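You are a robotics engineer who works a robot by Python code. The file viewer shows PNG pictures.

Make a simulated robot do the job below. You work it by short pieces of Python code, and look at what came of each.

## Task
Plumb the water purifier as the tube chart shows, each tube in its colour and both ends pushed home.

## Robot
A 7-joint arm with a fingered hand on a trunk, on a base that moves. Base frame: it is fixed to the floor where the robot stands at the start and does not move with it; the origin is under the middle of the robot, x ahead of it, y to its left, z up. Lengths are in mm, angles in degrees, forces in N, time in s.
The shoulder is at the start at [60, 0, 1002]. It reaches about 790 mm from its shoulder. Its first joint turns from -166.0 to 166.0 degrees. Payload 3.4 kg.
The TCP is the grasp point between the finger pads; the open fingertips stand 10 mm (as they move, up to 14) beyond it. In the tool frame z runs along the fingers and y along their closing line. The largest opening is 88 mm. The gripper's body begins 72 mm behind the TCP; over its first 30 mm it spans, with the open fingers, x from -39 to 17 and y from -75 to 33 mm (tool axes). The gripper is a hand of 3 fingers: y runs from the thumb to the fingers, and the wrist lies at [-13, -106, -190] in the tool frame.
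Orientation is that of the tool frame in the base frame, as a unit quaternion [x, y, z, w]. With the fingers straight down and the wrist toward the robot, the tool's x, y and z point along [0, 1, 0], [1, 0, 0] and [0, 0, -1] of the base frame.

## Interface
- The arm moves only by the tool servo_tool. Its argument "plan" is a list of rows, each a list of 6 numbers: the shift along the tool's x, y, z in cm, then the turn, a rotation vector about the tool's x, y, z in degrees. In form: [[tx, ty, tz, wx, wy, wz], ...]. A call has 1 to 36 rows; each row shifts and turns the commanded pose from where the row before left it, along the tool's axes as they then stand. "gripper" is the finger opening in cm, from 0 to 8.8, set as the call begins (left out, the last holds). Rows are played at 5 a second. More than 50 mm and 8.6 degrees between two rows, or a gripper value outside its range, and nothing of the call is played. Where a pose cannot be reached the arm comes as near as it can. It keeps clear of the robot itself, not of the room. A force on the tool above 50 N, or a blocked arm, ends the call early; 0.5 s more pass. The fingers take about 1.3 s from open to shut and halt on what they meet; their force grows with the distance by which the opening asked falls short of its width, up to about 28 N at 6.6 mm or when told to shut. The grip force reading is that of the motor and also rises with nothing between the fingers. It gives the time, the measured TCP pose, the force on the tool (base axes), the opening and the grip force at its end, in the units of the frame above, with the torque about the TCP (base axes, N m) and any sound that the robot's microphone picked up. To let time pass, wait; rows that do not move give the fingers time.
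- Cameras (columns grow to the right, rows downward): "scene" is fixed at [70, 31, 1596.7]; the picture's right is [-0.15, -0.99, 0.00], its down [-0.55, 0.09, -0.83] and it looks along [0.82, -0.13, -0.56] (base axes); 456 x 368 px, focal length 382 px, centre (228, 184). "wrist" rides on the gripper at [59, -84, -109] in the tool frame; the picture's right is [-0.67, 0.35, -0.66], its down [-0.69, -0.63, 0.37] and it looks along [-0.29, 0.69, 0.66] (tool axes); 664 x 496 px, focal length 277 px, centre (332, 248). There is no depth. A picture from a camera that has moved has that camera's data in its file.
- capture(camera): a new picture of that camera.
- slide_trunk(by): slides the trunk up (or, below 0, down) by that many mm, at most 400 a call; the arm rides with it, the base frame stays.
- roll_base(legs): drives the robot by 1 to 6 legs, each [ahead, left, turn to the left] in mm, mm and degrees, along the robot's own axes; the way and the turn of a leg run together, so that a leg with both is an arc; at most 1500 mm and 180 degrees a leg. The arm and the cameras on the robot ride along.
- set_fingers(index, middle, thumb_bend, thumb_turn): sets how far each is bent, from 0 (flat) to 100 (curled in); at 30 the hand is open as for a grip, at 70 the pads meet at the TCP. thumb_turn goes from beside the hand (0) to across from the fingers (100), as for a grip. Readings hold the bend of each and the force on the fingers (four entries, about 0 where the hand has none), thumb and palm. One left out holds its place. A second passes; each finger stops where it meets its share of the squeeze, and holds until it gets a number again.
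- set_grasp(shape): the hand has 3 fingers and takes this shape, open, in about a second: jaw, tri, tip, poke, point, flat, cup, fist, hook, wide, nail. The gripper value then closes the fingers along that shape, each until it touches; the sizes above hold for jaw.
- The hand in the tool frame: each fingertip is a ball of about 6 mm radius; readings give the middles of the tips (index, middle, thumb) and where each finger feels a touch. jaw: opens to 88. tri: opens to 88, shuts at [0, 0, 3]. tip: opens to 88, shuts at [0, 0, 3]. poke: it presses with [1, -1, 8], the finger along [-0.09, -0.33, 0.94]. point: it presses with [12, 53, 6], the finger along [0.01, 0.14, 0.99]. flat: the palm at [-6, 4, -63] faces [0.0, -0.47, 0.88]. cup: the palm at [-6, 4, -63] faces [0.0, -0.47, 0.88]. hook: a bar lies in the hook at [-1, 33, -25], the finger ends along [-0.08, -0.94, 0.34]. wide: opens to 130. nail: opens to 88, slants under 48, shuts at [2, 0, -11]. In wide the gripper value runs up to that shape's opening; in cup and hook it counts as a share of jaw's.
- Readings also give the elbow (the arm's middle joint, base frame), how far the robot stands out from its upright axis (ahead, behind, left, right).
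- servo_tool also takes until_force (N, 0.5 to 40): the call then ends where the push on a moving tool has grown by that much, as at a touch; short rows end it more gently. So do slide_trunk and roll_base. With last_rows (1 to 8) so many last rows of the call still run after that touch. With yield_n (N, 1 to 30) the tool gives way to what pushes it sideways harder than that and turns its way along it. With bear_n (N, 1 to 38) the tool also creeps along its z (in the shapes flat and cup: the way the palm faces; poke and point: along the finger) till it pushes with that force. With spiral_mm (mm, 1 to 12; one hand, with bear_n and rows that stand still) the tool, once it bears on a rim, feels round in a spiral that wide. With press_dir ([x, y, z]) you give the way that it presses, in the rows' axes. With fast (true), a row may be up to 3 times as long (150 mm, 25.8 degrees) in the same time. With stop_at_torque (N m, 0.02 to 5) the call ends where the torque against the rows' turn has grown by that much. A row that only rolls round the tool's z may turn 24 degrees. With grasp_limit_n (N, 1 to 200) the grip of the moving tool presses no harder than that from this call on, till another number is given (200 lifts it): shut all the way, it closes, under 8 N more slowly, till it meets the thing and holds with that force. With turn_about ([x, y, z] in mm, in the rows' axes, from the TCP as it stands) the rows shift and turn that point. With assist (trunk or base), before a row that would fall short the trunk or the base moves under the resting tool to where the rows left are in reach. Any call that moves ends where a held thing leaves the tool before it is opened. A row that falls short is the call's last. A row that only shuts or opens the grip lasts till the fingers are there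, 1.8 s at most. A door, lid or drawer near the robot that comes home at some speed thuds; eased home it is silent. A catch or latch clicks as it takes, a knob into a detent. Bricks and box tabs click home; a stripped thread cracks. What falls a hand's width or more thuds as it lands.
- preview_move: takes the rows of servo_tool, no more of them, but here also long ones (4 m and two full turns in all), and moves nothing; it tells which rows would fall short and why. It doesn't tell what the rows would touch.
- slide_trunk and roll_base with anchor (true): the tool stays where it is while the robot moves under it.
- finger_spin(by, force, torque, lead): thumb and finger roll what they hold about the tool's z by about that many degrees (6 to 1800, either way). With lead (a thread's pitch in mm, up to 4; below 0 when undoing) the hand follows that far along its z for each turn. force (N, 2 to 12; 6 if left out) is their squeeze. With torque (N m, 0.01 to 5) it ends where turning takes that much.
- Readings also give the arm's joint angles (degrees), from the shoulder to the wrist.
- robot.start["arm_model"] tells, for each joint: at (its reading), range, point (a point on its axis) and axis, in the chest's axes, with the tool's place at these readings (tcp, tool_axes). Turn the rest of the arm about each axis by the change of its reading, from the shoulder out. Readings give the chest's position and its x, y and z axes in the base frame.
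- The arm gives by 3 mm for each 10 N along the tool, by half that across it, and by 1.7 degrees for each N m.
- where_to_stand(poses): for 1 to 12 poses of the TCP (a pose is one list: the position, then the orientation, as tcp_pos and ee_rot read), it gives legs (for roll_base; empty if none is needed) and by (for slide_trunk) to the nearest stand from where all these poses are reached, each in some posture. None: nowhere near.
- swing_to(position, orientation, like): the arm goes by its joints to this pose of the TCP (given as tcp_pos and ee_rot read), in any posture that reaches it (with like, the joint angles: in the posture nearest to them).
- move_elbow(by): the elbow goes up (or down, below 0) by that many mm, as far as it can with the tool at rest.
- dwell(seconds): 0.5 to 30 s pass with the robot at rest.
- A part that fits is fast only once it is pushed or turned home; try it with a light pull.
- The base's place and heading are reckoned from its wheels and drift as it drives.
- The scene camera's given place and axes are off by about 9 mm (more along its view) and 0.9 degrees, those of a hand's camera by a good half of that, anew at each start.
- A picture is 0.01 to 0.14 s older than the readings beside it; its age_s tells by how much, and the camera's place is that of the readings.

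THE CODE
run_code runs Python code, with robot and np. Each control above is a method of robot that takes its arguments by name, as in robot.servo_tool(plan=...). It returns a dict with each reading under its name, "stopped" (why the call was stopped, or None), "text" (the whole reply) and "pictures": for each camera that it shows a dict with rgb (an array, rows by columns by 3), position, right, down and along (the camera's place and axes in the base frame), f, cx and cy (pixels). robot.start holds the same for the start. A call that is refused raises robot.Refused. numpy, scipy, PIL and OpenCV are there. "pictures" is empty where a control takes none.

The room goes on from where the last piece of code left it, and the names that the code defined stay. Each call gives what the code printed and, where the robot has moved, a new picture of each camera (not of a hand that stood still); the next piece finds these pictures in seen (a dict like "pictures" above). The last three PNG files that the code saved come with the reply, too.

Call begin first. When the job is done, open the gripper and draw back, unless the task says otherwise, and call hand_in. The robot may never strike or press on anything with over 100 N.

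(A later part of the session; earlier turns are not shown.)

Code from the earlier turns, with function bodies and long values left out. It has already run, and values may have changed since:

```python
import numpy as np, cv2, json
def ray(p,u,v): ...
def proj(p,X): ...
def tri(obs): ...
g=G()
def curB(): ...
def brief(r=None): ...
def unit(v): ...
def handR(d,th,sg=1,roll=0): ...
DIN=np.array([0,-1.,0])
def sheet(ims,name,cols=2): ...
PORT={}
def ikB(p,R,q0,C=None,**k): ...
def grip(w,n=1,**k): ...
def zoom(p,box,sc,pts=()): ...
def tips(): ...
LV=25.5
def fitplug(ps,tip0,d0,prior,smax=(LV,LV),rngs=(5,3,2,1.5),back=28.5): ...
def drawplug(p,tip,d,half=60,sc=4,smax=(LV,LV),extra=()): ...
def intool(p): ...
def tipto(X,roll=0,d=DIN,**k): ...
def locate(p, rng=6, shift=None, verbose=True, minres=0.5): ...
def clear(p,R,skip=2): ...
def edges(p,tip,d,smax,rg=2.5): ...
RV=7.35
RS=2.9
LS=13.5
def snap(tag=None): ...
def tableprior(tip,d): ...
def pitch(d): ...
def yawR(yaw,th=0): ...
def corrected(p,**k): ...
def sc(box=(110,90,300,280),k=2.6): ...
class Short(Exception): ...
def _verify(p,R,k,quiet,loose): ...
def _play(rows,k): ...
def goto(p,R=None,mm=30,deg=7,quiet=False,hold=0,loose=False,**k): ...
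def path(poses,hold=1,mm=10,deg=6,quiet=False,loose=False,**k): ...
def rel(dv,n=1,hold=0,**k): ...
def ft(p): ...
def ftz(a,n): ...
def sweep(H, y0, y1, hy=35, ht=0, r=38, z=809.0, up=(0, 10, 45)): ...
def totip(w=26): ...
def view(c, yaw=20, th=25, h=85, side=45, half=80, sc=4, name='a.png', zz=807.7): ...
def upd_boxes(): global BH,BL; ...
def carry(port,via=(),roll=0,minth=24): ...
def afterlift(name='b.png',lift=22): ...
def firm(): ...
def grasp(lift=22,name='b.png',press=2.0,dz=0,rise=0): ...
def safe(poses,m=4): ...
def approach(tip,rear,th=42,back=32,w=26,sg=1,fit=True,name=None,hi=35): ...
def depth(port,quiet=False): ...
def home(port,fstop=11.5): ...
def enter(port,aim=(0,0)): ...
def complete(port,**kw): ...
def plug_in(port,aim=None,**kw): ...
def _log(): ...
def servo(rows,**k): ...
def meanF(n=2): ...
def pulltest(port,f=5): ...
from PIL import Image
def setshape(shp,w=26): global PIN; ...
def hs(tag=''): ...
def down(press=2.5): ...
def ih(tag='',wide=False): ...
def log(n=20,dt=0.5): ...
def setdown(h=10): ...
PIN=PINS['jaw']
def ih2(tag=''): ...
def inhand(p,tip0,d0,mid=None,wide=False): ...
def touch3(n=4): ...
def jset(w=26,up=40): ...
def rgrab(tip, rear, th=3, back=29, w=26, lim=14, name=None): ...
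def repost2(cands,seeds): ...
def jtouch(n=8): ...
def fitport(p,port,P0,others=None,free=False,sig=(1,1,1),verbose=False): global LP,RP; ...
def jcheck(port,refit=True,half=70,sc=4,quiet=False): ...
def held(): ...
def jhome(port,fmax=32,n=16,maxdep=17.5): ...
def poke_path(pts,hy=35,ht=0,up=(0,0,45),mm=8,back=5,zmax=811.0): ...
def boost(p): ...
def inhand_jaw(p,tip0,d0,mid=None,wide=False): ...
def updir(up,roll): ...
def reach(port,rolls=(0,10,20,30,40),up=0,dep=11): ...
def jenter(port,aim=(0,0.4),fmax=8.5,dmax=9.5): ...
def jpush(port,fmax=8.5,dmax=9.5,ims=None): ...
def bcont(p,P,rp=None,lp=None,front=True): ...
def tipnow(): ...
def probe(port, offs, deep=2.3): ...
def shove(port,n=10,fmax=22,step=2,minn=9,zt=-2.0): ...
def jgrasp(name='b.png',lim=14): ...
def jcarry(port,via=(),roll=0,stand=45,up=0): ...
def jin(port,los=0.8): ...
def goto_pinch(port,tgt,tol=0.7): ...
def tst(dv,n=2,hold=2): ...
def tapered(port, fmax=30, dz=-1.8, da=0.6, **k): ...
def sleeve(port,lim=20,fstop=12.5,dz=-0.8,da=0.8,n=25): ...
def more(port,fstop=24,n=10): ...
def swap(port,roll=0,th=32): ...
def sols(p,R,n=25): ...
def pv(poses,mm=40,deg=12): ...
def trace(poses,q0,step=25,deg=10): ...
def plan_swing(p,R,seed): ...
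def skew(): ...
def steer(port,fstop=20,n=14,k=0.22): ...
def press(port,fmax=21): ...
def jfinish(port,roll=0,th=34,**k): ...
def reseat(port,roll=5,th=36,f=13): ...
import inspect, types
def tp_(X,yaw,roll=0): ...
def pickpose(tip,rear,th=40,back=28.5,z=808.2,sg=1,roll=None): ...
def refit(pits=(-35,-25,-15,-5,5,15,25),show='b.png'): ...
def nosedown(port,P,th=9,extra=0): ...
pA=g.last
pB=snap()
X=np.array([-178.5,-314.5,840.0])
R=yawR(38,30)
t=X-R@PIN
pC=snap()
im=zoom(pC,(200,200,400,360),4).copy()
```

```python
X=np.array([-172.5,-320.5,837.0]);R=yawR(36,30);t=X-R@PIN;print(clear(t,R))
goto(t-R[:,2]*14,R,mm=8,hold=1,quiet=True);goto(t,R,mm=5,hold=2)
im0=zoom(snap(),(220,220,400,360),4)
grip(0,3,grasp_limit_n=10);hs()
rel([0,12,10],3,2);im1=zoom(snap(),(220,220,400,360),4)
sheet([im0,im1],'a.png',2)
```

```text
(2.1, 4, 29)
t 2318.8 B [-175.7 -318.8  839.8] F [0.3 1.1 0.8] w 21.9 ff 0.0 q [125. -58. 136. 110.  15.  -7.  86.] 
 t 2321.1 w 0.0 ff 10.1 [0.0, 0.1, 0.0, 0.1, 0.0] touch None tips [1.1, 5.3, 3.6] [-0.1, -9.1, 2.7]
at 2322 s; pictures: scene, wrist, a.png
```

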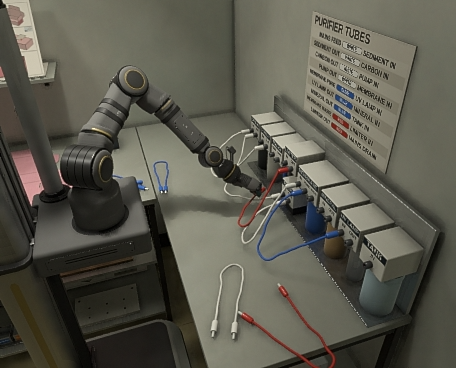

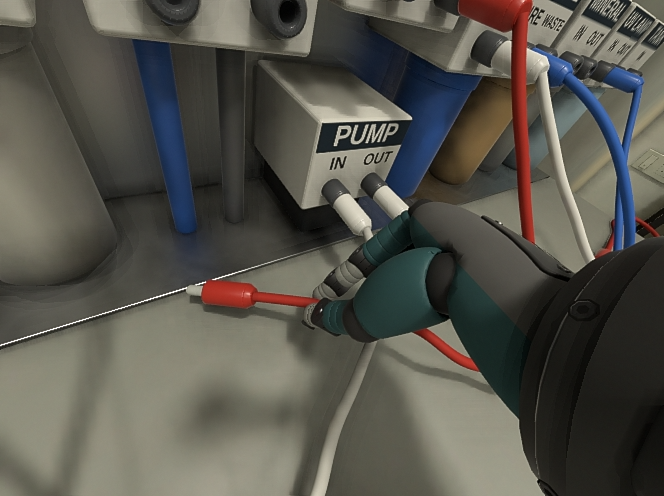

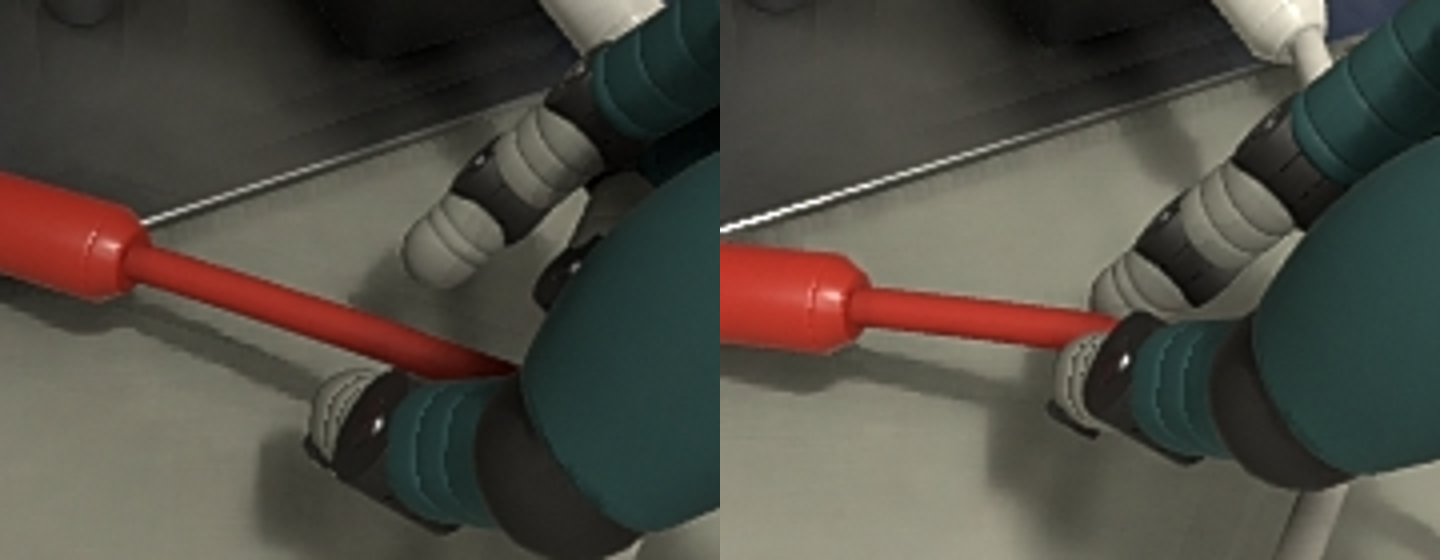

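```python
ps=[([-176,-265,885],yawR(45,22)),([-195,-200,870],yawR(75,12)),([-205,-165,860],yawR(110,10)),([-215,-128,850],yawR(140,10))]
Q,e,m,dq=trace([curB()]+ps,g.r['joint angles']);print(e,m.round(0),dq,Q[-1].round(0))
path(safe(ps,2),mm=10,deg=5,hold=2)
Image.fromarray(sc((150,120,400,340),3)).save('c.png')
```

```text
5.785425909064827e-06 [30. 27. 14.  8. 88. 38. 64.] 20.069240455697717 [134. -54. 119. 133. -76. -77.  49.]
t 2328.3 B [-215.2 -126.9  850.9] F [ 0.7 -0.4  0.3] w 0.0 ff 10.1 q [137. -49. 122. 133. -79. -72.  48.]
at 2328 s; pictures: scene, wrist, c.png
```

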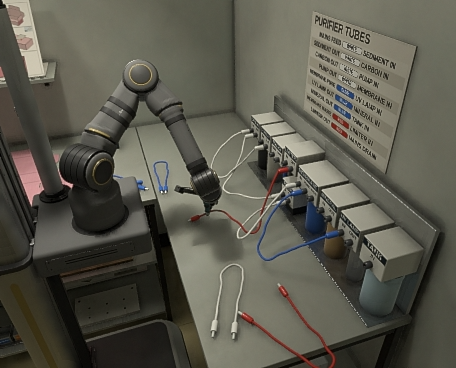

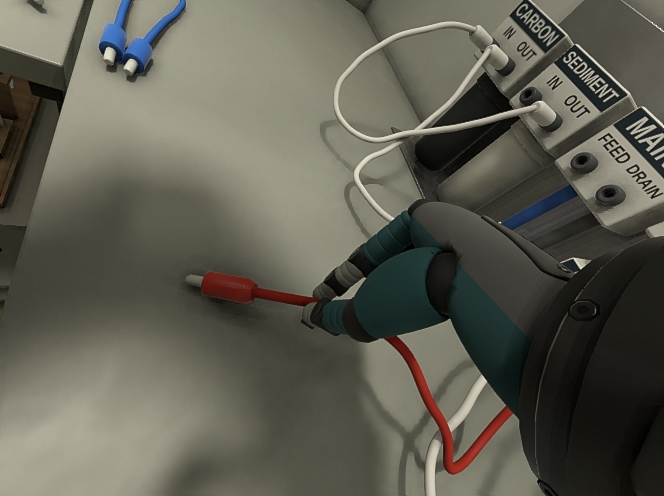

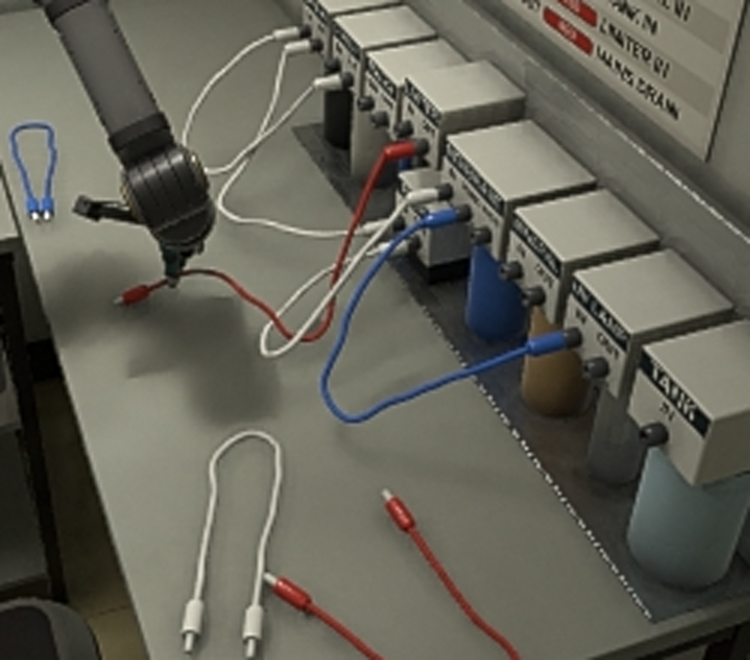

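```python
R=yawR(140,35)
path(safe([([-215,-128,838],yawR(140,28)),([-219,-132,817],R)]),mm=6,deg=4,hold=1)
rel([0,0,-9],8,0,until_force=1.8)
grip(22,2,grasp_limit_n=200);rel([0,0,45],3,0)
setshape('jaw',25)
im=view((-185,-95),yaw=135,th=12,h=80,side=35,half=80,name='a.png')
```

```text
t 2330.5 B [-217.5 -132.2  817.4] F [-0.2  0.7  0.5] w 0.0 ff 9.6 q [154. -70. 130. 110. -84. -95.  64.]
at 2341 s; pictures: scene, wrist, a.png
```

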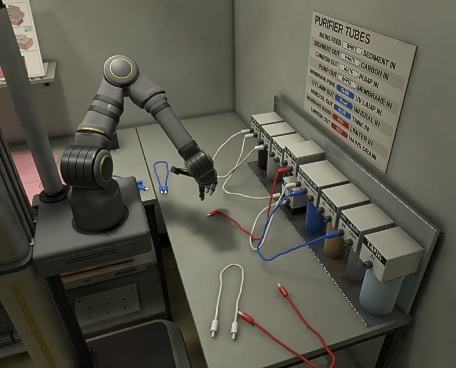

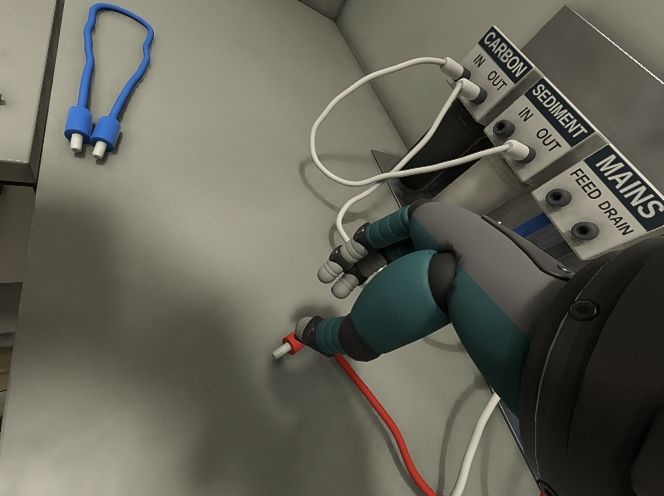

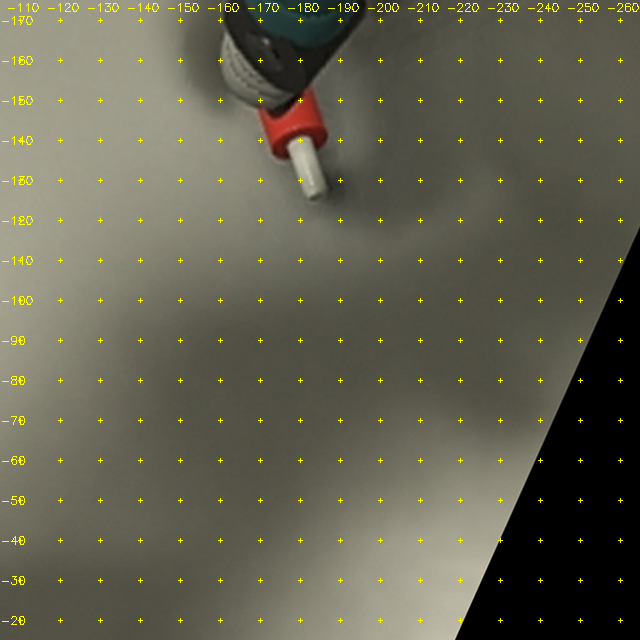

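```python
path(safe([([-160,-140,885],yawR(170,10))]),mm=20,deg=6,hold=1)
im=view((-177,-147),yaw=197,th=8,h=60,side=25,half=60,name='a.png');brief()
```

```text
t 2342.8 B [-158.3 -139.3  884.9] F [ 0.3  0.  -1. ] w 24.2 ff 0.0 q [127. -56. 116. 118. -92. -87.  46.] 
t 2344.2 B [-150.9 -155.5  867.2] F [-0.1  0.4 -0.3] w 24.2 ff 0.1 q [ 131.  -63.  120.  102. -100.  -93.   33.]
at 2344 s; pictures: scene, wrist, a.png
```

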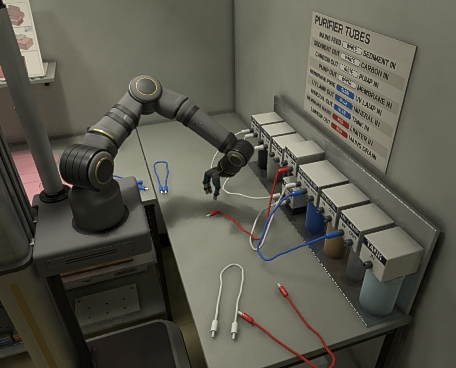

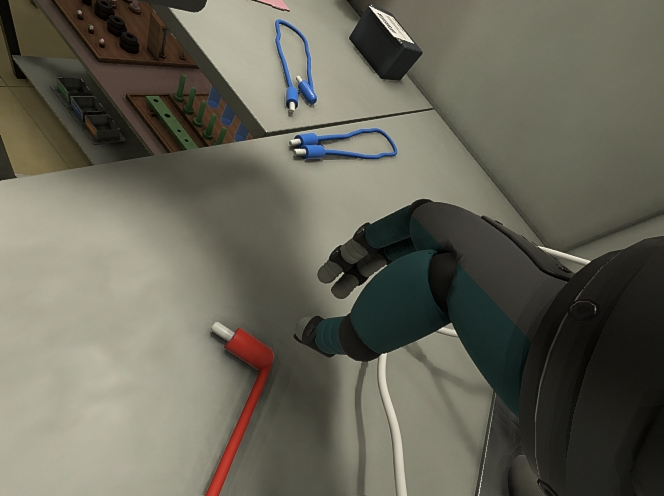

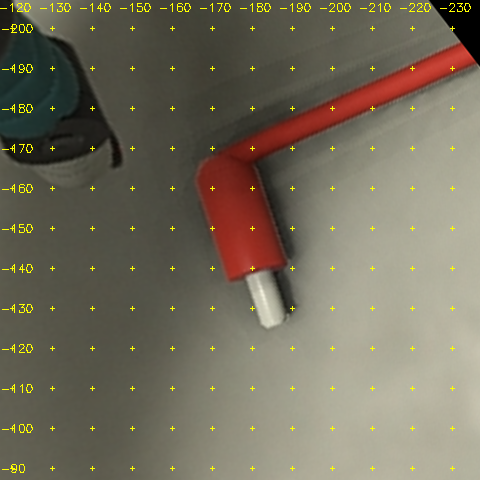

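```python
def down(press=2.5):
    tp,d,th,back,sg=g.pl
    pp,Rp=pickpose(tp,tp-d,th,back,sg=sg)
    goto(pp+[0,0,5],Rp,mm=4,quiet=True,hold=1)
    for i in range(3):
        rel([0,0,-10 if i==0 else -3],10 if i==0 else 5,0,until_force=press)
        if g.r.get('touch') or tips()[:,2].min()<806.3: break
    print(curB()[0]-pp,tips()[:,2]);hs('down');return (curB()[0]-pp)[2]
def jgrasp(name='b.png',lim=6,wmin=8.5):
    z=down(2.5)
    if z>2.2: print('stopped high');return None
    tp,d,th,back,sg=g.pl
    grip(0,4,grasp_limit_n=lim);hs('shut');t=g.r.get('touch')
    if not(t and t[0] and t[1] and t[2]) or g.r['gripper_width']<wmin:
        print('bad grasp');Image.fromarray(zoom(snap(),(240,220,400,360),4)).save(name);return None
    T=np.array(t);tm=((T[0]*0.64+T[1]*0.36)+T[2])/2
    p=snap();t,R=p['tool'];m=t+R@(tm+[0,-1,0]);d_=unit(R[:,0]*[1,1,0]);t0=m+d_*back;t0[2]=807.7
    tp2,d2,c=fitplug([boost(p)],t0,d_,tableprior,smax=(20,4),rngs=(4,3,2,1.5))
    tip=R.T@(tp2-t);dr=R.T@d2;print('on table: tip',tip,'pitch',pitch(dr),'yaw',round(dr[1]*57.3,1),'c',round(c,1));im0=drawplug(p,tp2,d2,half=60,smax=(20,4))
    rel([0,0,10],1,2);T=touch3(3)
    if T is None: print('no hold');return None
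    ty=(T[0,1]-T[1,1])/(T[0,0]-T[1,0]);tm=((T[0]*0.64+T[1]*0.36)+T[2])/2
    axm=tip+dr*((tm-tip)@dr)
    print('touch',T.ravel(),'yaw',round(ty*57.3,1),'mid',tm,'axis there',axm)
    g.jmid=axm;g.jyaw=dr[1];g.mid=axm;g.touch=T;g.jt=(tm,ty);g.toff=axm-tm
    p=snap();g.tip,g.dir,c=inhand(p,tip,dr)
    print('inhand',g.tip,pitch(g.dir),'c',round(c,1),'w',g.r['gripper_width'],'ff',g.r['finger_force'])
    sheet([im0,drawplug(intool(p),g.tip,g.dir,half=60,smax=(20,4))],name,2)
    return True if c<17 else None
g.proll=-2.5
im=approach((-185.5,-125.5),(-172,-168),th=8,back=27,name='c.png',hi=25,w=25)
i2=jgrasp(lim=6);print(i2)
ims=[]
if i2:
    for i in range(4):
        g.r=robot.dwell(seconds=6);ims.append(refit(pits=(pitch(g.dir)-6,pitch(g.dir),pitch(g.dir)+6),show=None))
    sheet(ims,'a.png',4);hs()
```

```text
clear (35.7, 5, 'table') (60.7, 5, 'table')
t 2345.8 B [-177.5 -150.9  821.3] F [0.3 0.7 0.1] w 24.2 ff 0.1 q [139. -69. 125. 100. -98. -93.  25.] 
fit [-184.9 -124.9  807.6] [-15.4  55.2  -0.2] 4.2
[-1.7  0.1 -1.3] [808.5 806.8 806.7]
down t 2349.2 w 25.0 ff 0.0 [0.0, 0.4, 0.0, 0.1, 0.9] touch [None, [-13.6, 17.5, 11.1], [-5.1, -20.9, 10.2]] tips [5.2, 19.4, 3.1] [-0.4, -18.9, 2.6] stopped in row 10: the force on the tool changed by as much as was asked; the commanded pose now lies on the row's line, as far along as the tool got
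shut t 2350.5 w 9.8 ff 5.8 [4.0, 4.2, 0.0, 0.0, 6.2] touch [[5.0, 6.5, 3.3], [-10.8, 7.7, 7.2], [-0.4, -7.8, 3.4]] tips [4.9, 11.1, 2.8] [0.6, -12.3, 2.6] 
on table: tip [26.7 -1.6  6.3] pitch 8.2 yaw 1.6 c 8.7
touch [ 4.8  6.9  2.9 -9.   6.8  2.9  0.2 -7.6  3.1] yaw 0.1 mid [ 0.  -0.4  3. ] axis there [ 0.1 -2.3  2.5]
inhand [26.1 -1.8  6.4] 8.7 c 6.0 w 10.0 ff 6.3
True
refit [25.9 -1.4  7.2] pitch 9.8 yaw 2.8 c 7.4 w 8.8 6.1 t 2358.3
refit [26.4 -2.   7.5] pitch 10.0 yaw 2.1 c 7.7 w 7.7 5.9 t 2364.3
refit [26.4 -1.9  7.5] pitch 10.1 yaw 2.1 c 7.5 w 7.7 5.8 t 2370.3
refit [26.4 -2.   7.4] pitch 9.9 yaw 2.0 c 7.8 w 7.7 5.9 t 2376.3
 t 2376.3 w 7.7 ff 5.9 [3.8, 2.6, 0.0, 0.0, 6.2] touch [[5.3, 6.3, 3.8], [-9.1, 6.5, 4.8], [-0.5, -8.5, 3.2]] tips [4.9, 10.4, 4.1] [-0.5, -13.0, 2.9]
at 2376 s; pictures: scene, wrist, c.png, b.png, a.png
```

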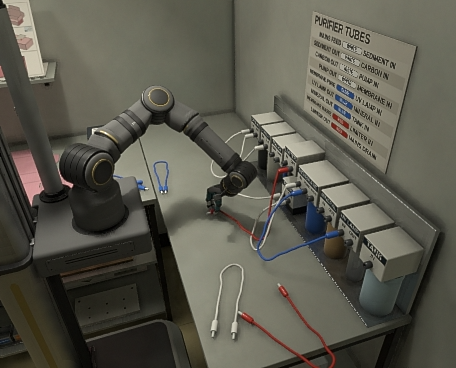

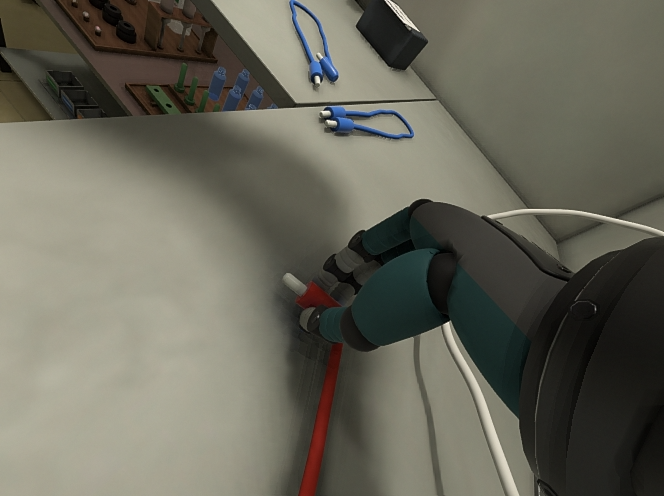

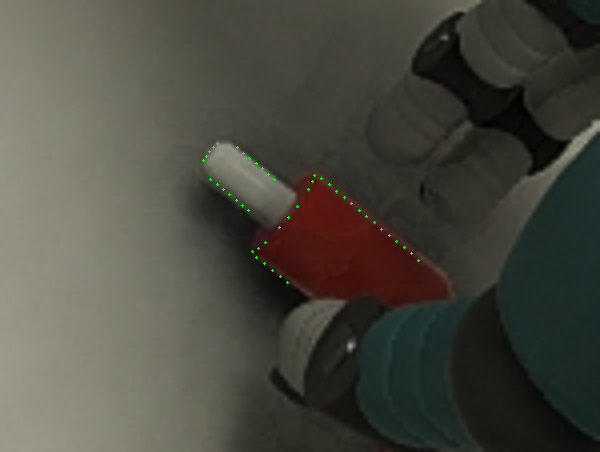

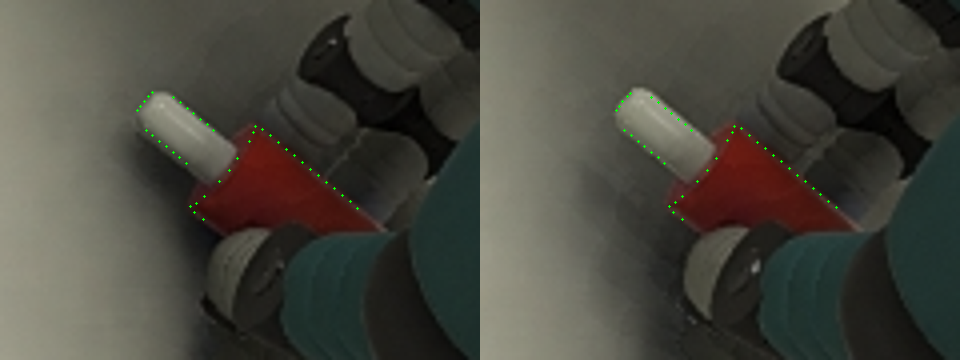

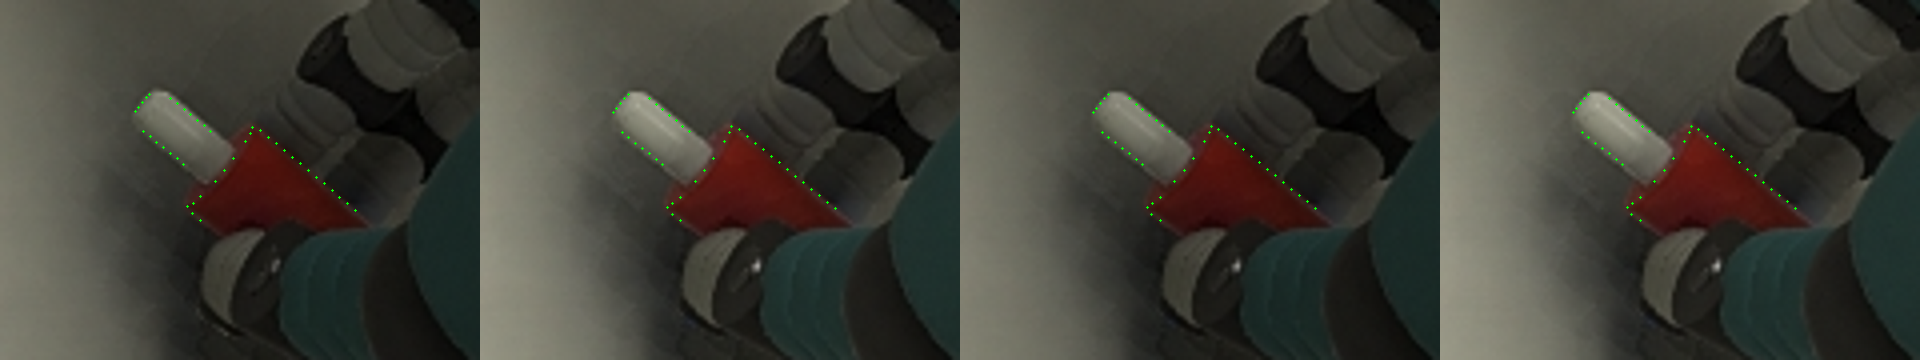

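```python
def rf(): 
    pt=pitch(g.dir);return refit(pits=(pt-14,pt-6,pt,pt+6,pt+14),show=None)
ims=[]
for ps in ([tp_([-170,-135,824],160),tp_([-160,-160,824],115)],[tp_([-160,-190,826],85),tp_([-175,-205,830],45),tp_([-180,-215,836],10)]):
    path(safe(ps),mm=8,deg=4,hold=1);hs();ims.append(rf())
sheet(ims,'a.png',2)
```

```text
t 2380.9 B [-183.4 -175.1  825.6] F [-0.4  1.6 -0.1] w 8.7 ff 5.7 q [128. -56. 126. 131. -56. -61.  66.] 
 t 2380.9 w 8.7 ff 5.7 [3.2, 3.1, 0.0, 0.0, 6.4] touch [[4.5, 7.8, 3.9], [-8.9, 6.1, 2.7], [-0.6, -7.8, 2.8]] tips [6.0, 10.3, 3.7] [0.3, -12.2, 3.2] 
refit [25.4 -0.8  8.6] pitch 12.4 yaw 3.8 c 7.1 w 8.7 5.7 t 2380.9
t 2387.4 B [-187.  -189.1  839. ] F [0.4 0.5 0. ] w 9.4 ff 6.6 q [106. -54. 129. 118.   3.  29. 114.] 
 t 2387.4 w 9.4 ff 6.6 [2.6, 3.1, 0.0, 0.0, 6.0] touch [[5.4, 6.4, 4.5], [-9.3, 7.5, 2.3], [-0.5, -8.2, 3.0]] tips [4.3, 10.0, 2.8] [-0.5, -12.9, 3.1] 
refit [25.  -3.2 11.7] pitch 19.7 yaw -0.5 c 6.8 w 9.4 6.6 t 2387.4
at 2389 s; pictures: scene, wrist, a.png
```

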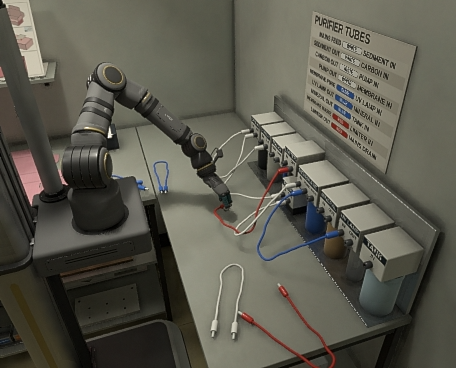

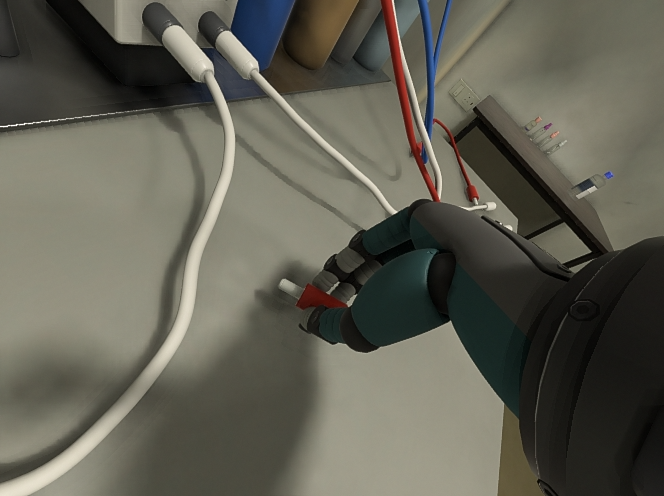

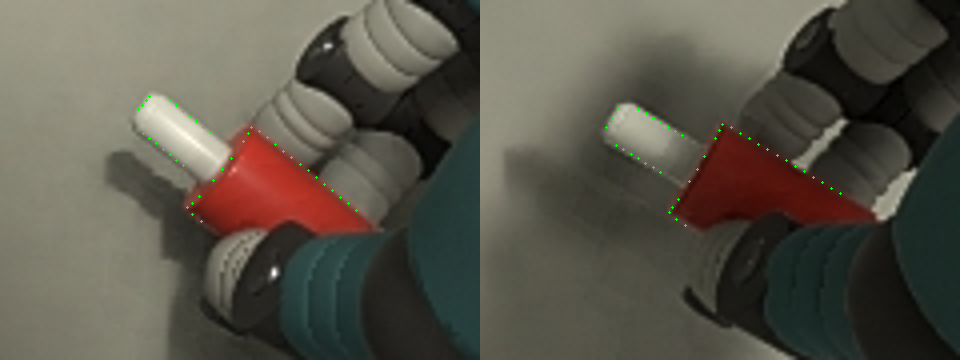

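```python
ims=[]
for X,yw,rl in (([-176,-235,880],5,1),([-172,-265,925],3,3),([-169,-310,958],0,5)):
    path(safe([tp_(X,yw,rl)]),mm=10,deg=4,hold=1,quiet=True);hs();ims.append(rf())
    if not held() or not 0<pitch(g.dir)<30: break
sheet(ims,'a.png',3)
Image.fromarray(sc((150,120,400,340),3)).save('c.png')
```

```text
t 2393.1 w 10.4 ff 6.1 [3.4, 2.9, 0.0, 0.0, 6.1] touch [[3.1, 6.0, 3.7], [-7.8, 5.7, 1.4], [-0.1, -8.1, 2.7]] tips [4.3, 10.0, 2.8] [0.1, -12.0, 1.8] 
refit [17.3 -1.9 21.8] pitch 49.4 yaw -0.0 c 10.3 w 10.4 6.1 t 2393.1
at 2397 s; pictures: scene, wrist, a.png, c.png
```

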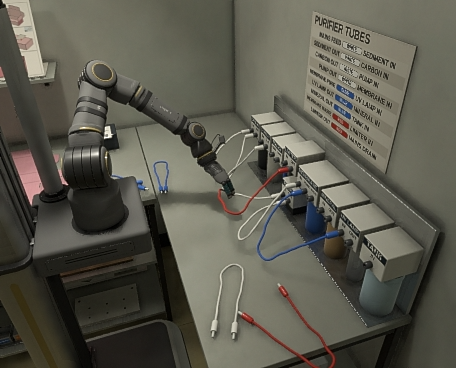

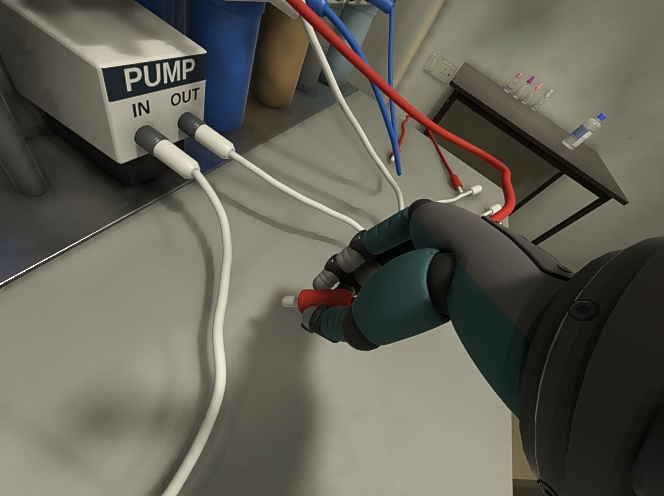

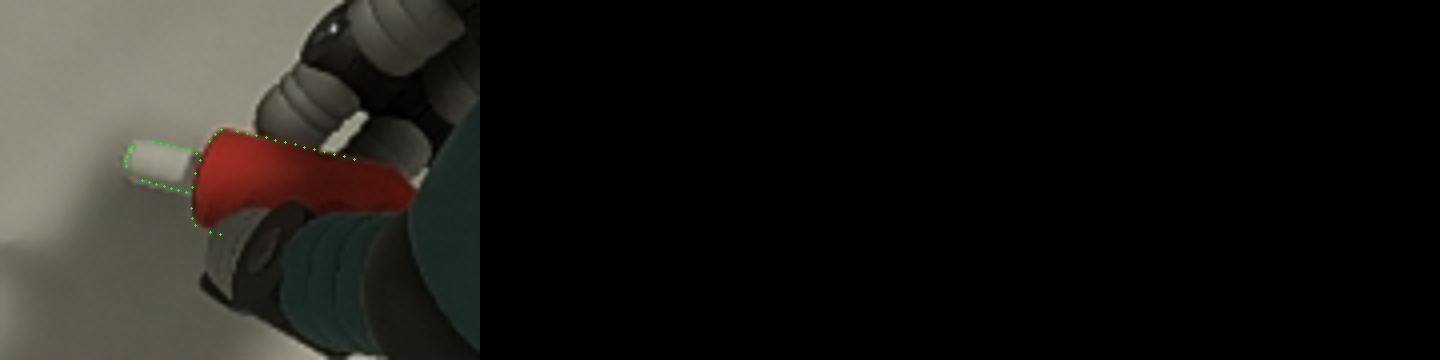

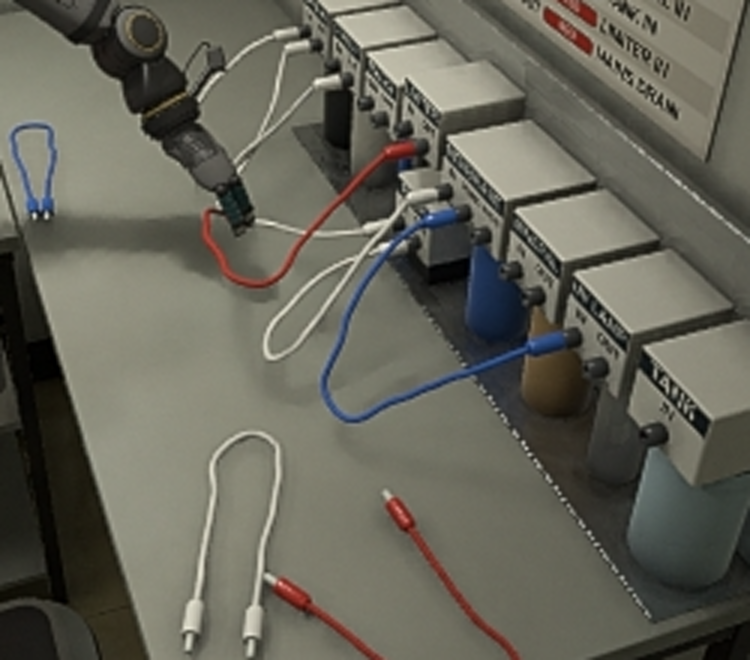

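```python
ims=[]
for X,th_ in (([-172,-235,925],28),([-169,-280,968],38)):
    path(safe([(X,handR(DIN,th_,1,4))]),mm=10,deg=4,hold=1,quiet=True);hs();ims.append(rf())
    if not held(): break
sheet(ims,'a.png',2)
Image.fromarray(sc((150,120,400,340),3)).save('c.png')
```

```text
t 2401.6 w 8.2 ff 5.6 [4.7, 3.0, 0.0, 0.0, 6.4] touch [[4.2, 7.0, 3.4], [-6.4, 5.2, 2.1], [-0.3, -7.3, 2.6]] tips [4.3, 10.0, 2.8] [-0.6, -11.0, 2.1] 
refit [ 6.3 -1.5 26.7] pitch 78.4 yaw -0.1 c 19.9 w 8.2 5.6 t 2401.6
 t 2406.7 w 8.2 ff 6.2 [4.9, 3.1, 0.1, 0.1, 6.3] touch [[4.0, 8.0, 3.8], [-8.1, 5.1, 1.8], [0.3, -7.2, 3.1]] tips [4.3, 10.0, 2.8] [-0.6, -11.0, 2.1] 
refit [ 6.  -1.1 27.7] pitch 79.6 yaw 0.9 c 18.9 w 8.2 6.2 t 2406.7
at 2411 s; pictures: scene, wrist, a.png, c.png
```

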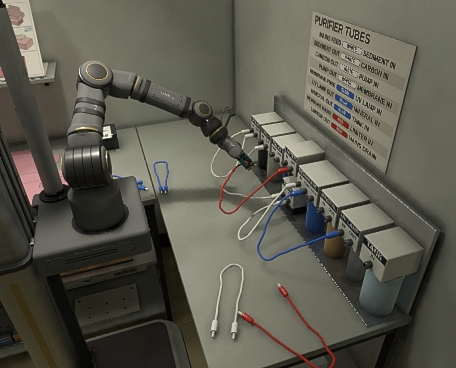

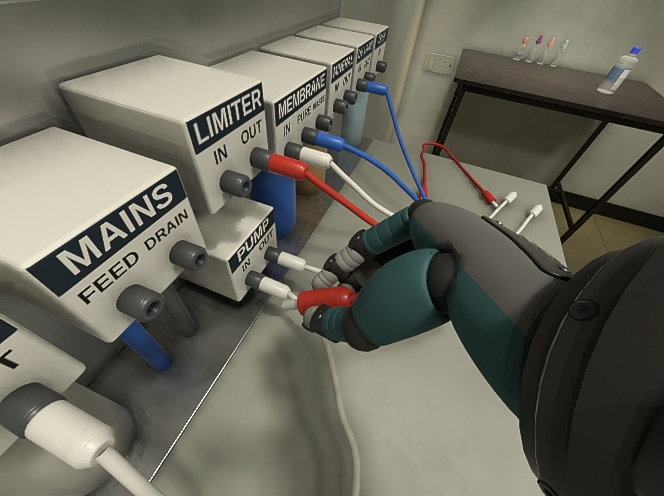

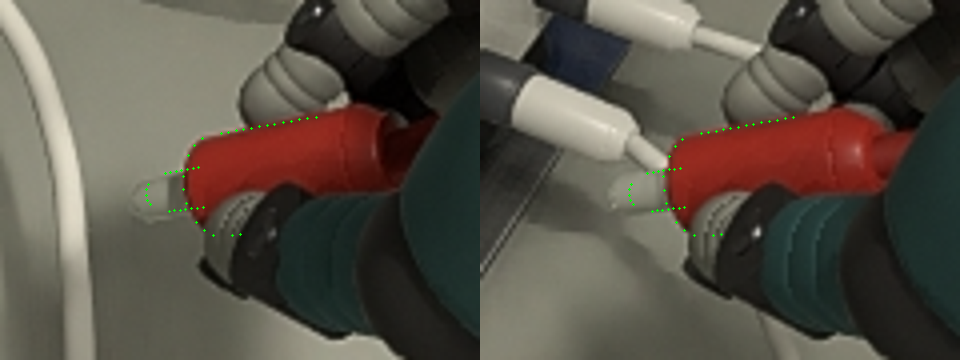

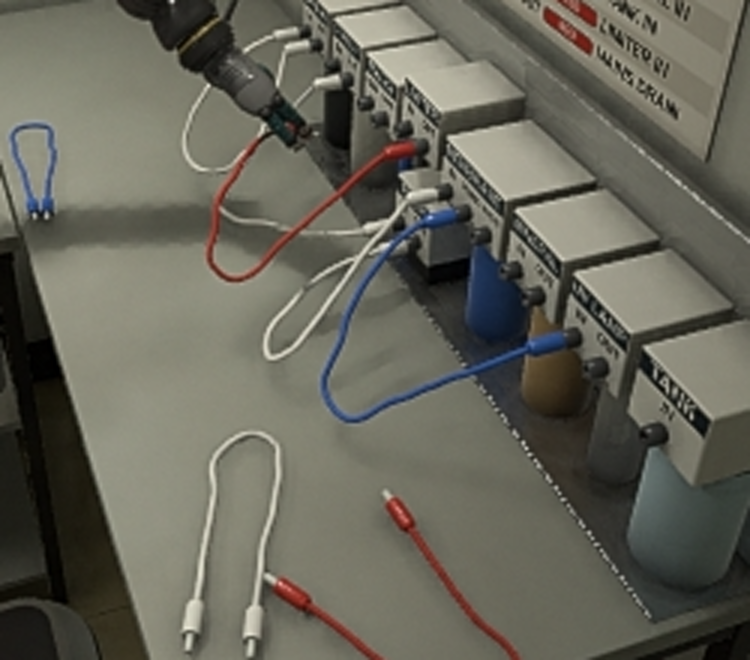

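```python
im0=zoom(boost(snap()),(265,265,365,335),7)
grip(0,4,grasp_limit_n=12);hs()
im1=zoom(boost(snap()),(265,265,365,335),7)
sheet([im0,im1],'a.png',2)
```

```text
 t 2415.3 w 8.2 ff 11.9 [8.4, 4.3, 0.1, 0.1, 11.3] touch [[3.8, 6.5, 2.5], [-7.2, 6.4, 0.8], [-0.6, -5.5, 3.0]] tips [4.3, 10.0, 2.8] [-0.9, -10.1, 2.5]
at 2416 s; pictures: scene, wrist, a.png
```

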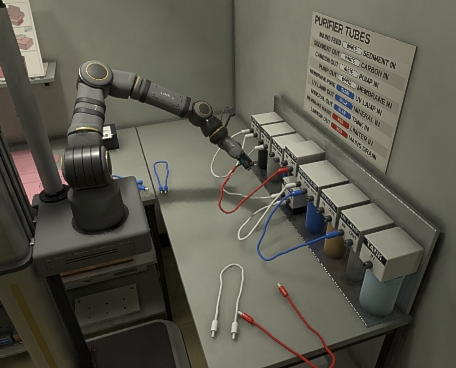

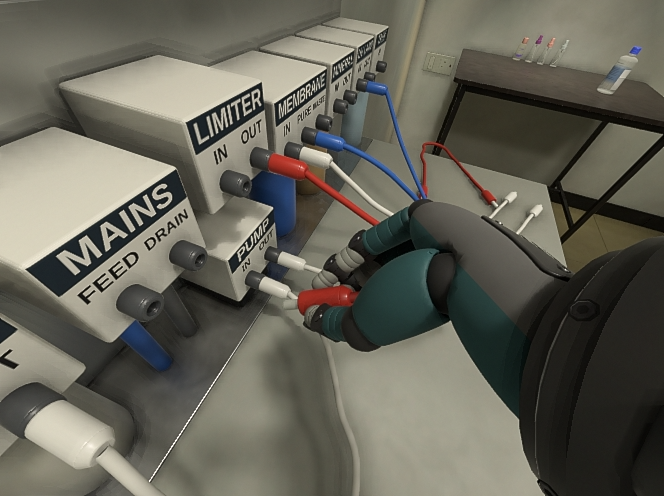

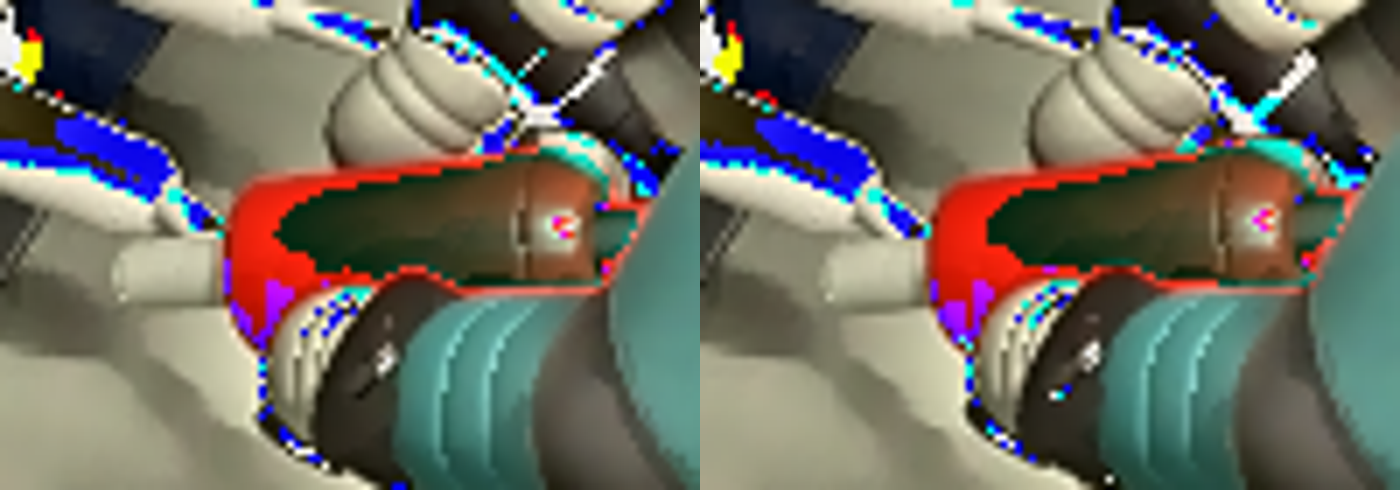

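```python
print(LS,LV,RS,RV)
PS=[snap()]
for X,th_ in (([-169,-285,965],50),([-169,-300,962],60)):
    path(safe([(X,handR(DIN,th_,1,4))]),mm=10,deg=4,hold=2,quiet=True);hs();PS.append(snap())
def freefit(p,mid,pits=(50,60,70,80),sy=10,sm=0.7,smax=(22,6),L=26,verbose=True):
    q_=boost(intool(p));res=[]
    def pr(tip,d):
        c=tip+d*((mid-tip)@d);return np.concatenate([(c-mid)/sm,[d[1]*57.3/sy]])
    for pit in pits:
        d=unit([np.cos(np.radians(pit)),0,np.sin(np.radians(pit))])
        t1,d1,c=fitplug([q_],mid+d*L,d,pr,smax=smax,rngs=(5,3,2,1.5))
        e,gm=edges(q_,t1,d1,smax,rg=0.8);c+=np.sum(1-np.clip(gm/30,0,1));res.append((c,t1,d1))
    res.sort(key=lambda x:x[0])
    if verbose:
        for c,t_,d_ in res[:2]: print(round(c,1),t_,pitch(d_),round(d_[1]*57.3,1),'L',round((t_-mid)@d_,1))
    return res[0]
ims=[]
for p in PS:
    c,t_,d_=freefit(p,np.array([-1.0,-0.5,2.5]));ims.append(drawplug(intool(p),t_,d_,half=60,sc=5,smax=(22,6)))
sheet(ims,'a.png',3)
```

```text
13.5 25.5 2.9 7.35
 t 2421.8 w 8.2 ff 11.9 [8.7, 4.4, 0.0, 0.0, 11.2] touch [[4.0, 7.4, 2.8], [-6.8, 6.3, 2.2], [-1.3, -5.1, 2.7]] tips [4.3, 10.0, 2.8] [-0.9, -10.1, 2.5] 
 t 2424.0 w 7.1 ff 12.1 [8.5, 4.5, 0.0, 0.0, 10.9] touch [[4.1, 7.5, 4.3], [-7.4, 6.1, 2.8], [-1.0, -6.3, 3.2]] tips [4.7, 9.6, 4.4] [-1.2, -10.4, 2.5] 
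9.8 [ 9.1 -3.5 27.2] 70.2 -8.1 L 26.9
21.2 [-1.6 10.9 36.4] 92.9 16.9 L 35.7
11.1 [ 9.7 -4.7 26.5] 68.6 -10.7 L 26.6
22.3 [12.9 -1.4 25.7] 60.3 -3.3 L 27.1
8.9 [ 8.6 -4.6 27.4] 70.6 -9.6 L 27.0
21.7 [ 7.3  7.8 32.1] 75.0 13.5 L 31.8
at 2425 s; pictures: scene, wrist, a.png
```

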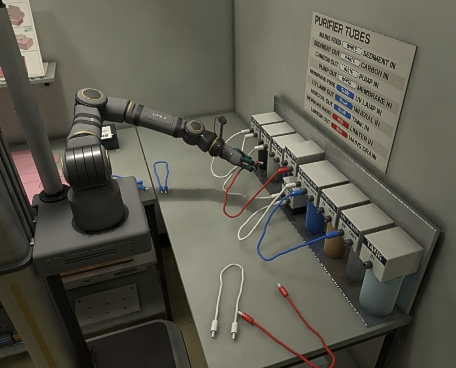

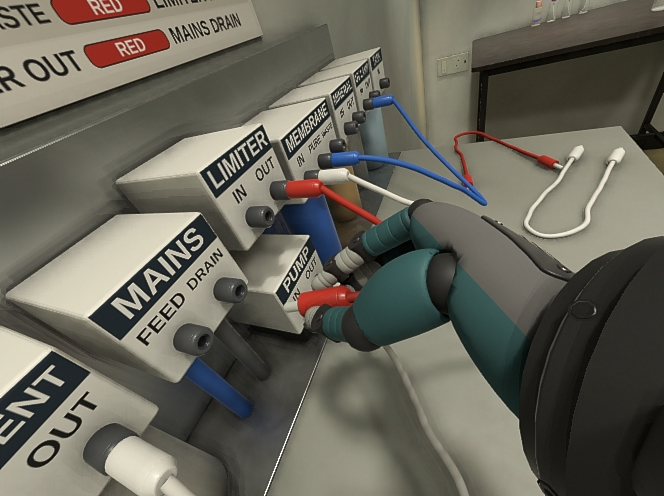

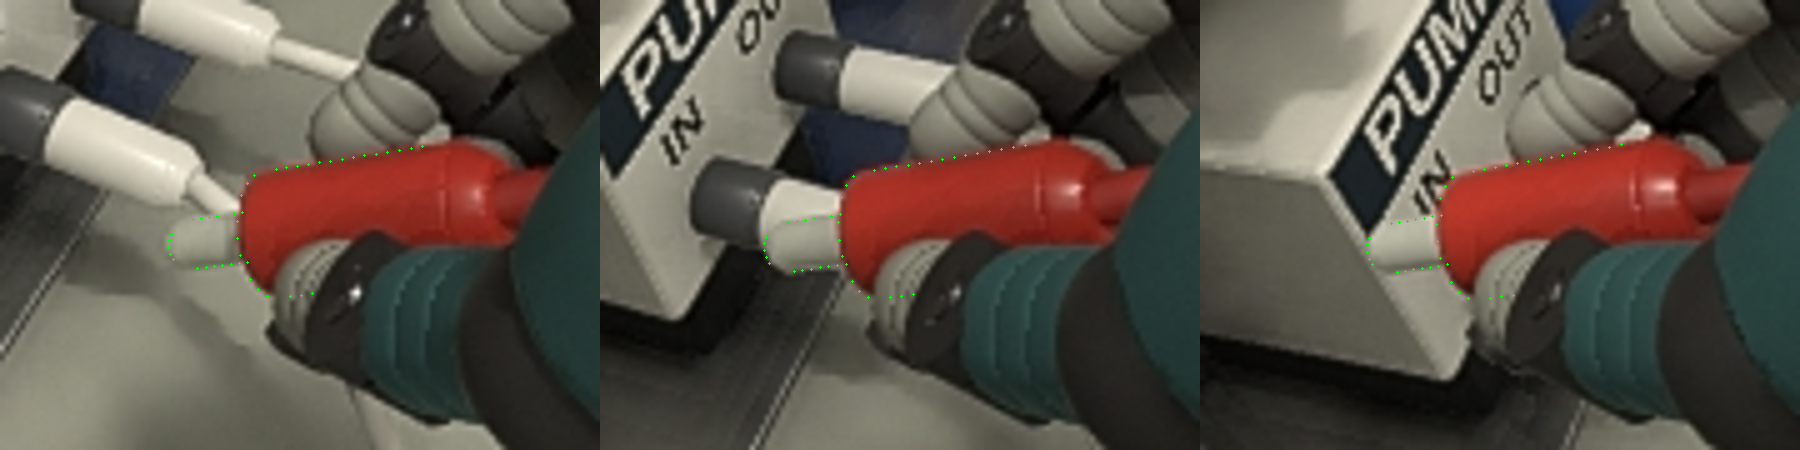

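```python
g.tip=np.array([9.1,-4.2,27.0]);g.dir=unit([np.cos(np.radians(70)),-0.16,np.sin(np.radians(70))]);g.jmid=np.array([-1.0,-0.5,2.5]);g.jyaw=g.dir[1]
reach('Dr',rolls=(0,10,20,30),dep=13)
grip(0,4,grasp_limit_n=20);hs()
P=np.array([-168.0,-366.0,959.3]);g.P=P.copy();g.P0=P.copy()
tipto(P+[0,22,0],roll=10,mm=8,deg=4,hold=2)
p=snap();f=locate(p,minres=0.35);print(f(PORT['Dr']) if f else None)
c,t_,d_=freefit(p,g.jmid,pits=(62,70,78))
im=jcheck('Dr',half=50,sc=6);sheet([im],'a.png',1)
```

```text
Dr 0 29.6 [ 99. -83. 107.  93.   3.  34. 171.] (17.6, 3, 11) [ -32.  -187.7 1013.4] 444.0
Dr 10 9.1 [ 99. -83. 106.  96.  14.  30. 168.] (18.0, 3, 11) [ -43.3 -187.7 1035.8] 434.0
Dr 20 0.0 [ 99. -82. 104.  99.  31.  28. 156.] (19.4, 3, 11) [ -58.3 -187.7 1055.9] 424.0
Dr 30 0.0 [101. -76. 105. 102.  42.  25. 147.] (21.6, 3, 11) [ -76.6 -187.7 1073.2] 415.0
 t 2428.3 w 6.5 ff 19.5 [12.9, 6.5, 0.1, 0.0, 18.4] touch [[3.3, 6.8, 3.5], [-6.7, 6.1, 2.4], [-1.2, -5.4, 1.3]] tips [6.5, 8.5, 3.5] [-1.2, -9.8, 2.1] 
t 2430.5 B [-168.3 -315.5  960.4] F [-0.5  1.   0.3] w 6.5 ff 14.2 q [ 92. -85. 105. 105.  17.  28. 166.] 
locate 15 feat; cost 1.3 shift [-1.9 -0.   1.4] rot [-0.   0.  -0.2]
[-168.3 -367.2  961.3]
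18.3 [ 9.8 -2.3 28.6] 69.7 -5.7 L 28.3
18.5 [ 9.  -1.8 29.3] 71.7 -4.5 L 28.6
off [-0.8 21.4 -0.3] dir [-0.7  2.5] | hand [10.1 -4.1 28. ] 67.8 c 17.2 | P [-168.1 -366.9  960.7] 16.7 | F [ 0.2 -0.2  0. ] ff 14.2 w 6.5
at 2433 s; pictures: scene, wrist, a.png
```

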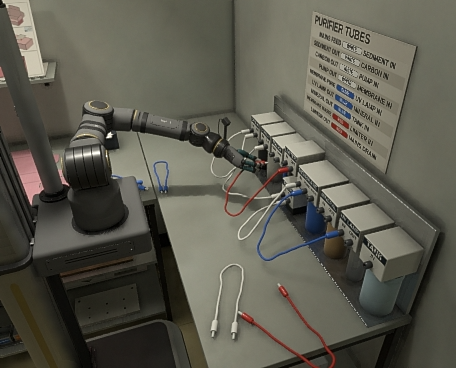

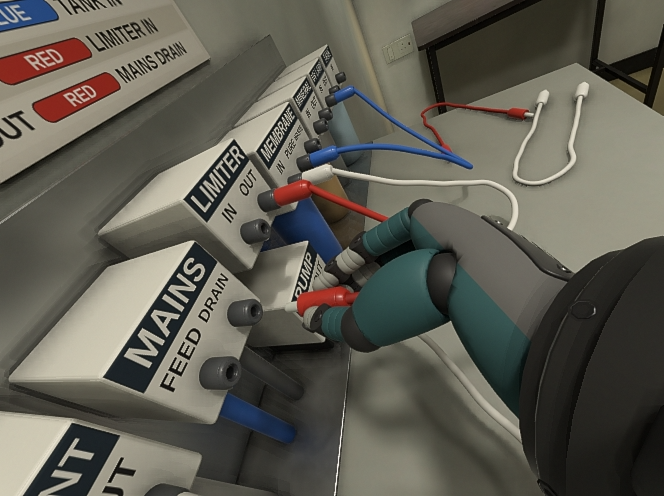

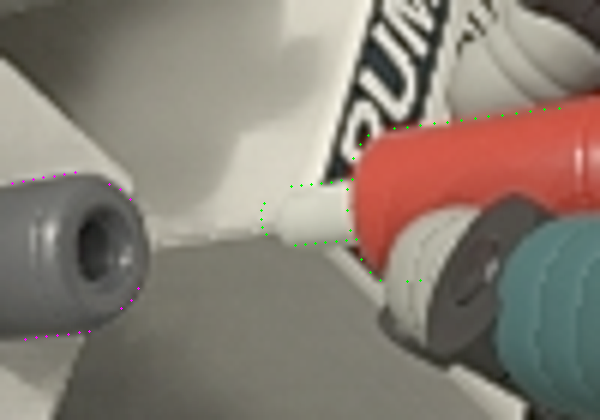

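```python
g.tip=np.array([9.3,-4.2,27.3]);g.dir=unit([np.cos(np.radians(69.5)),-0.16,np.sin(np.radians(69.5))])
P=np.array([-168.3,-367.0,961.0]);g.P=P.copy();g.P0=P.copy()
tipto(P+[0,12,0],roll=22,mm=6,deg=3,hold=2)
p=snap();f=locate(p,minres=0.35);P=f(PORT['Dr']);print(P);g.P=P.copy();g.P0=P.copy()
ims=[jcheck('Dr',refit=False,half=45,sc=6)];freefit(g.last,g.jmid,pits=(65,72))
rel(np.array([0,3,0])-g.off,3,2)
p=snap();f=locate(p,minres=0.35);print(f(PORT['Dr']))
ims.append(jcheck('Dr',refit=False,half=45,sc=6));freefit(g.last,g.jmid,pits=(65,72));hs()
sheet(ims,'a.png',2)
```

```text
t 2435.3 B [-168.5 -325.4  962.9] F [ 0.4 -1.1 -0.2] w 6.9 ff 14.2 q [ 97. -73. 108. 106.  21.  23. 162.] 
locate 17 feat; cost 2.0 shift [-1.4  0.4  2.1] rot [-0.   0.  -0.2]
[-167.7 -366.9  962.1]
off [-0.9 12.2  0.3] dir [-0.1 -0.4] | hand [ 9.3 -4.2 27.3] 69.5 c 0 | P [-167.7 -366.7  961.4] 15.3 | F [-0.4  0.1 -0.1] ff 14.2 w 6.9 
7.1 [ 7.8 -3.9 28.1] 72.2 -7.9 L 27.3
7.1 [ 7.8 -3.9 28.1] 72.2 -7.9 L 27.3
locate 12 feat; cost 1.6 shift [-2.5  0.4  2.6] rot [-0.   0.1 -0.2]
[-168.9 -366.9  962.5]
off [-0.7  2.9 -0.8] dir [-0.1 -0.4] | hand [ 9.3 -4.2 27.3] 69.5 c 0 | P [-168.9 -366.8  961.9] 14.1 | F [ 0.3 -0.7 -0.1] ff 15.2 w 6.8 
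10.0 [ 7.1 -2.1 28.9] 75.1 -5.3 L 27.6
10.4 [ 7.1 -2.1 28.9] 75.1 -5.3 L 27.7
 t 2436.4 w 6.8 ff 15.2 [10.5, 4.9, 0.0, 0.0, 13.3] touch [[3.9, 6.4, 2.8], [-6.5, 6.2, 2.2], [-0.1, -7.0, 2.0]] tips [6.2, 8.8, 2.7] [-0.5, -11.0, 1.7]
at 2438 s; pictures: scene, wrist, a.png
```

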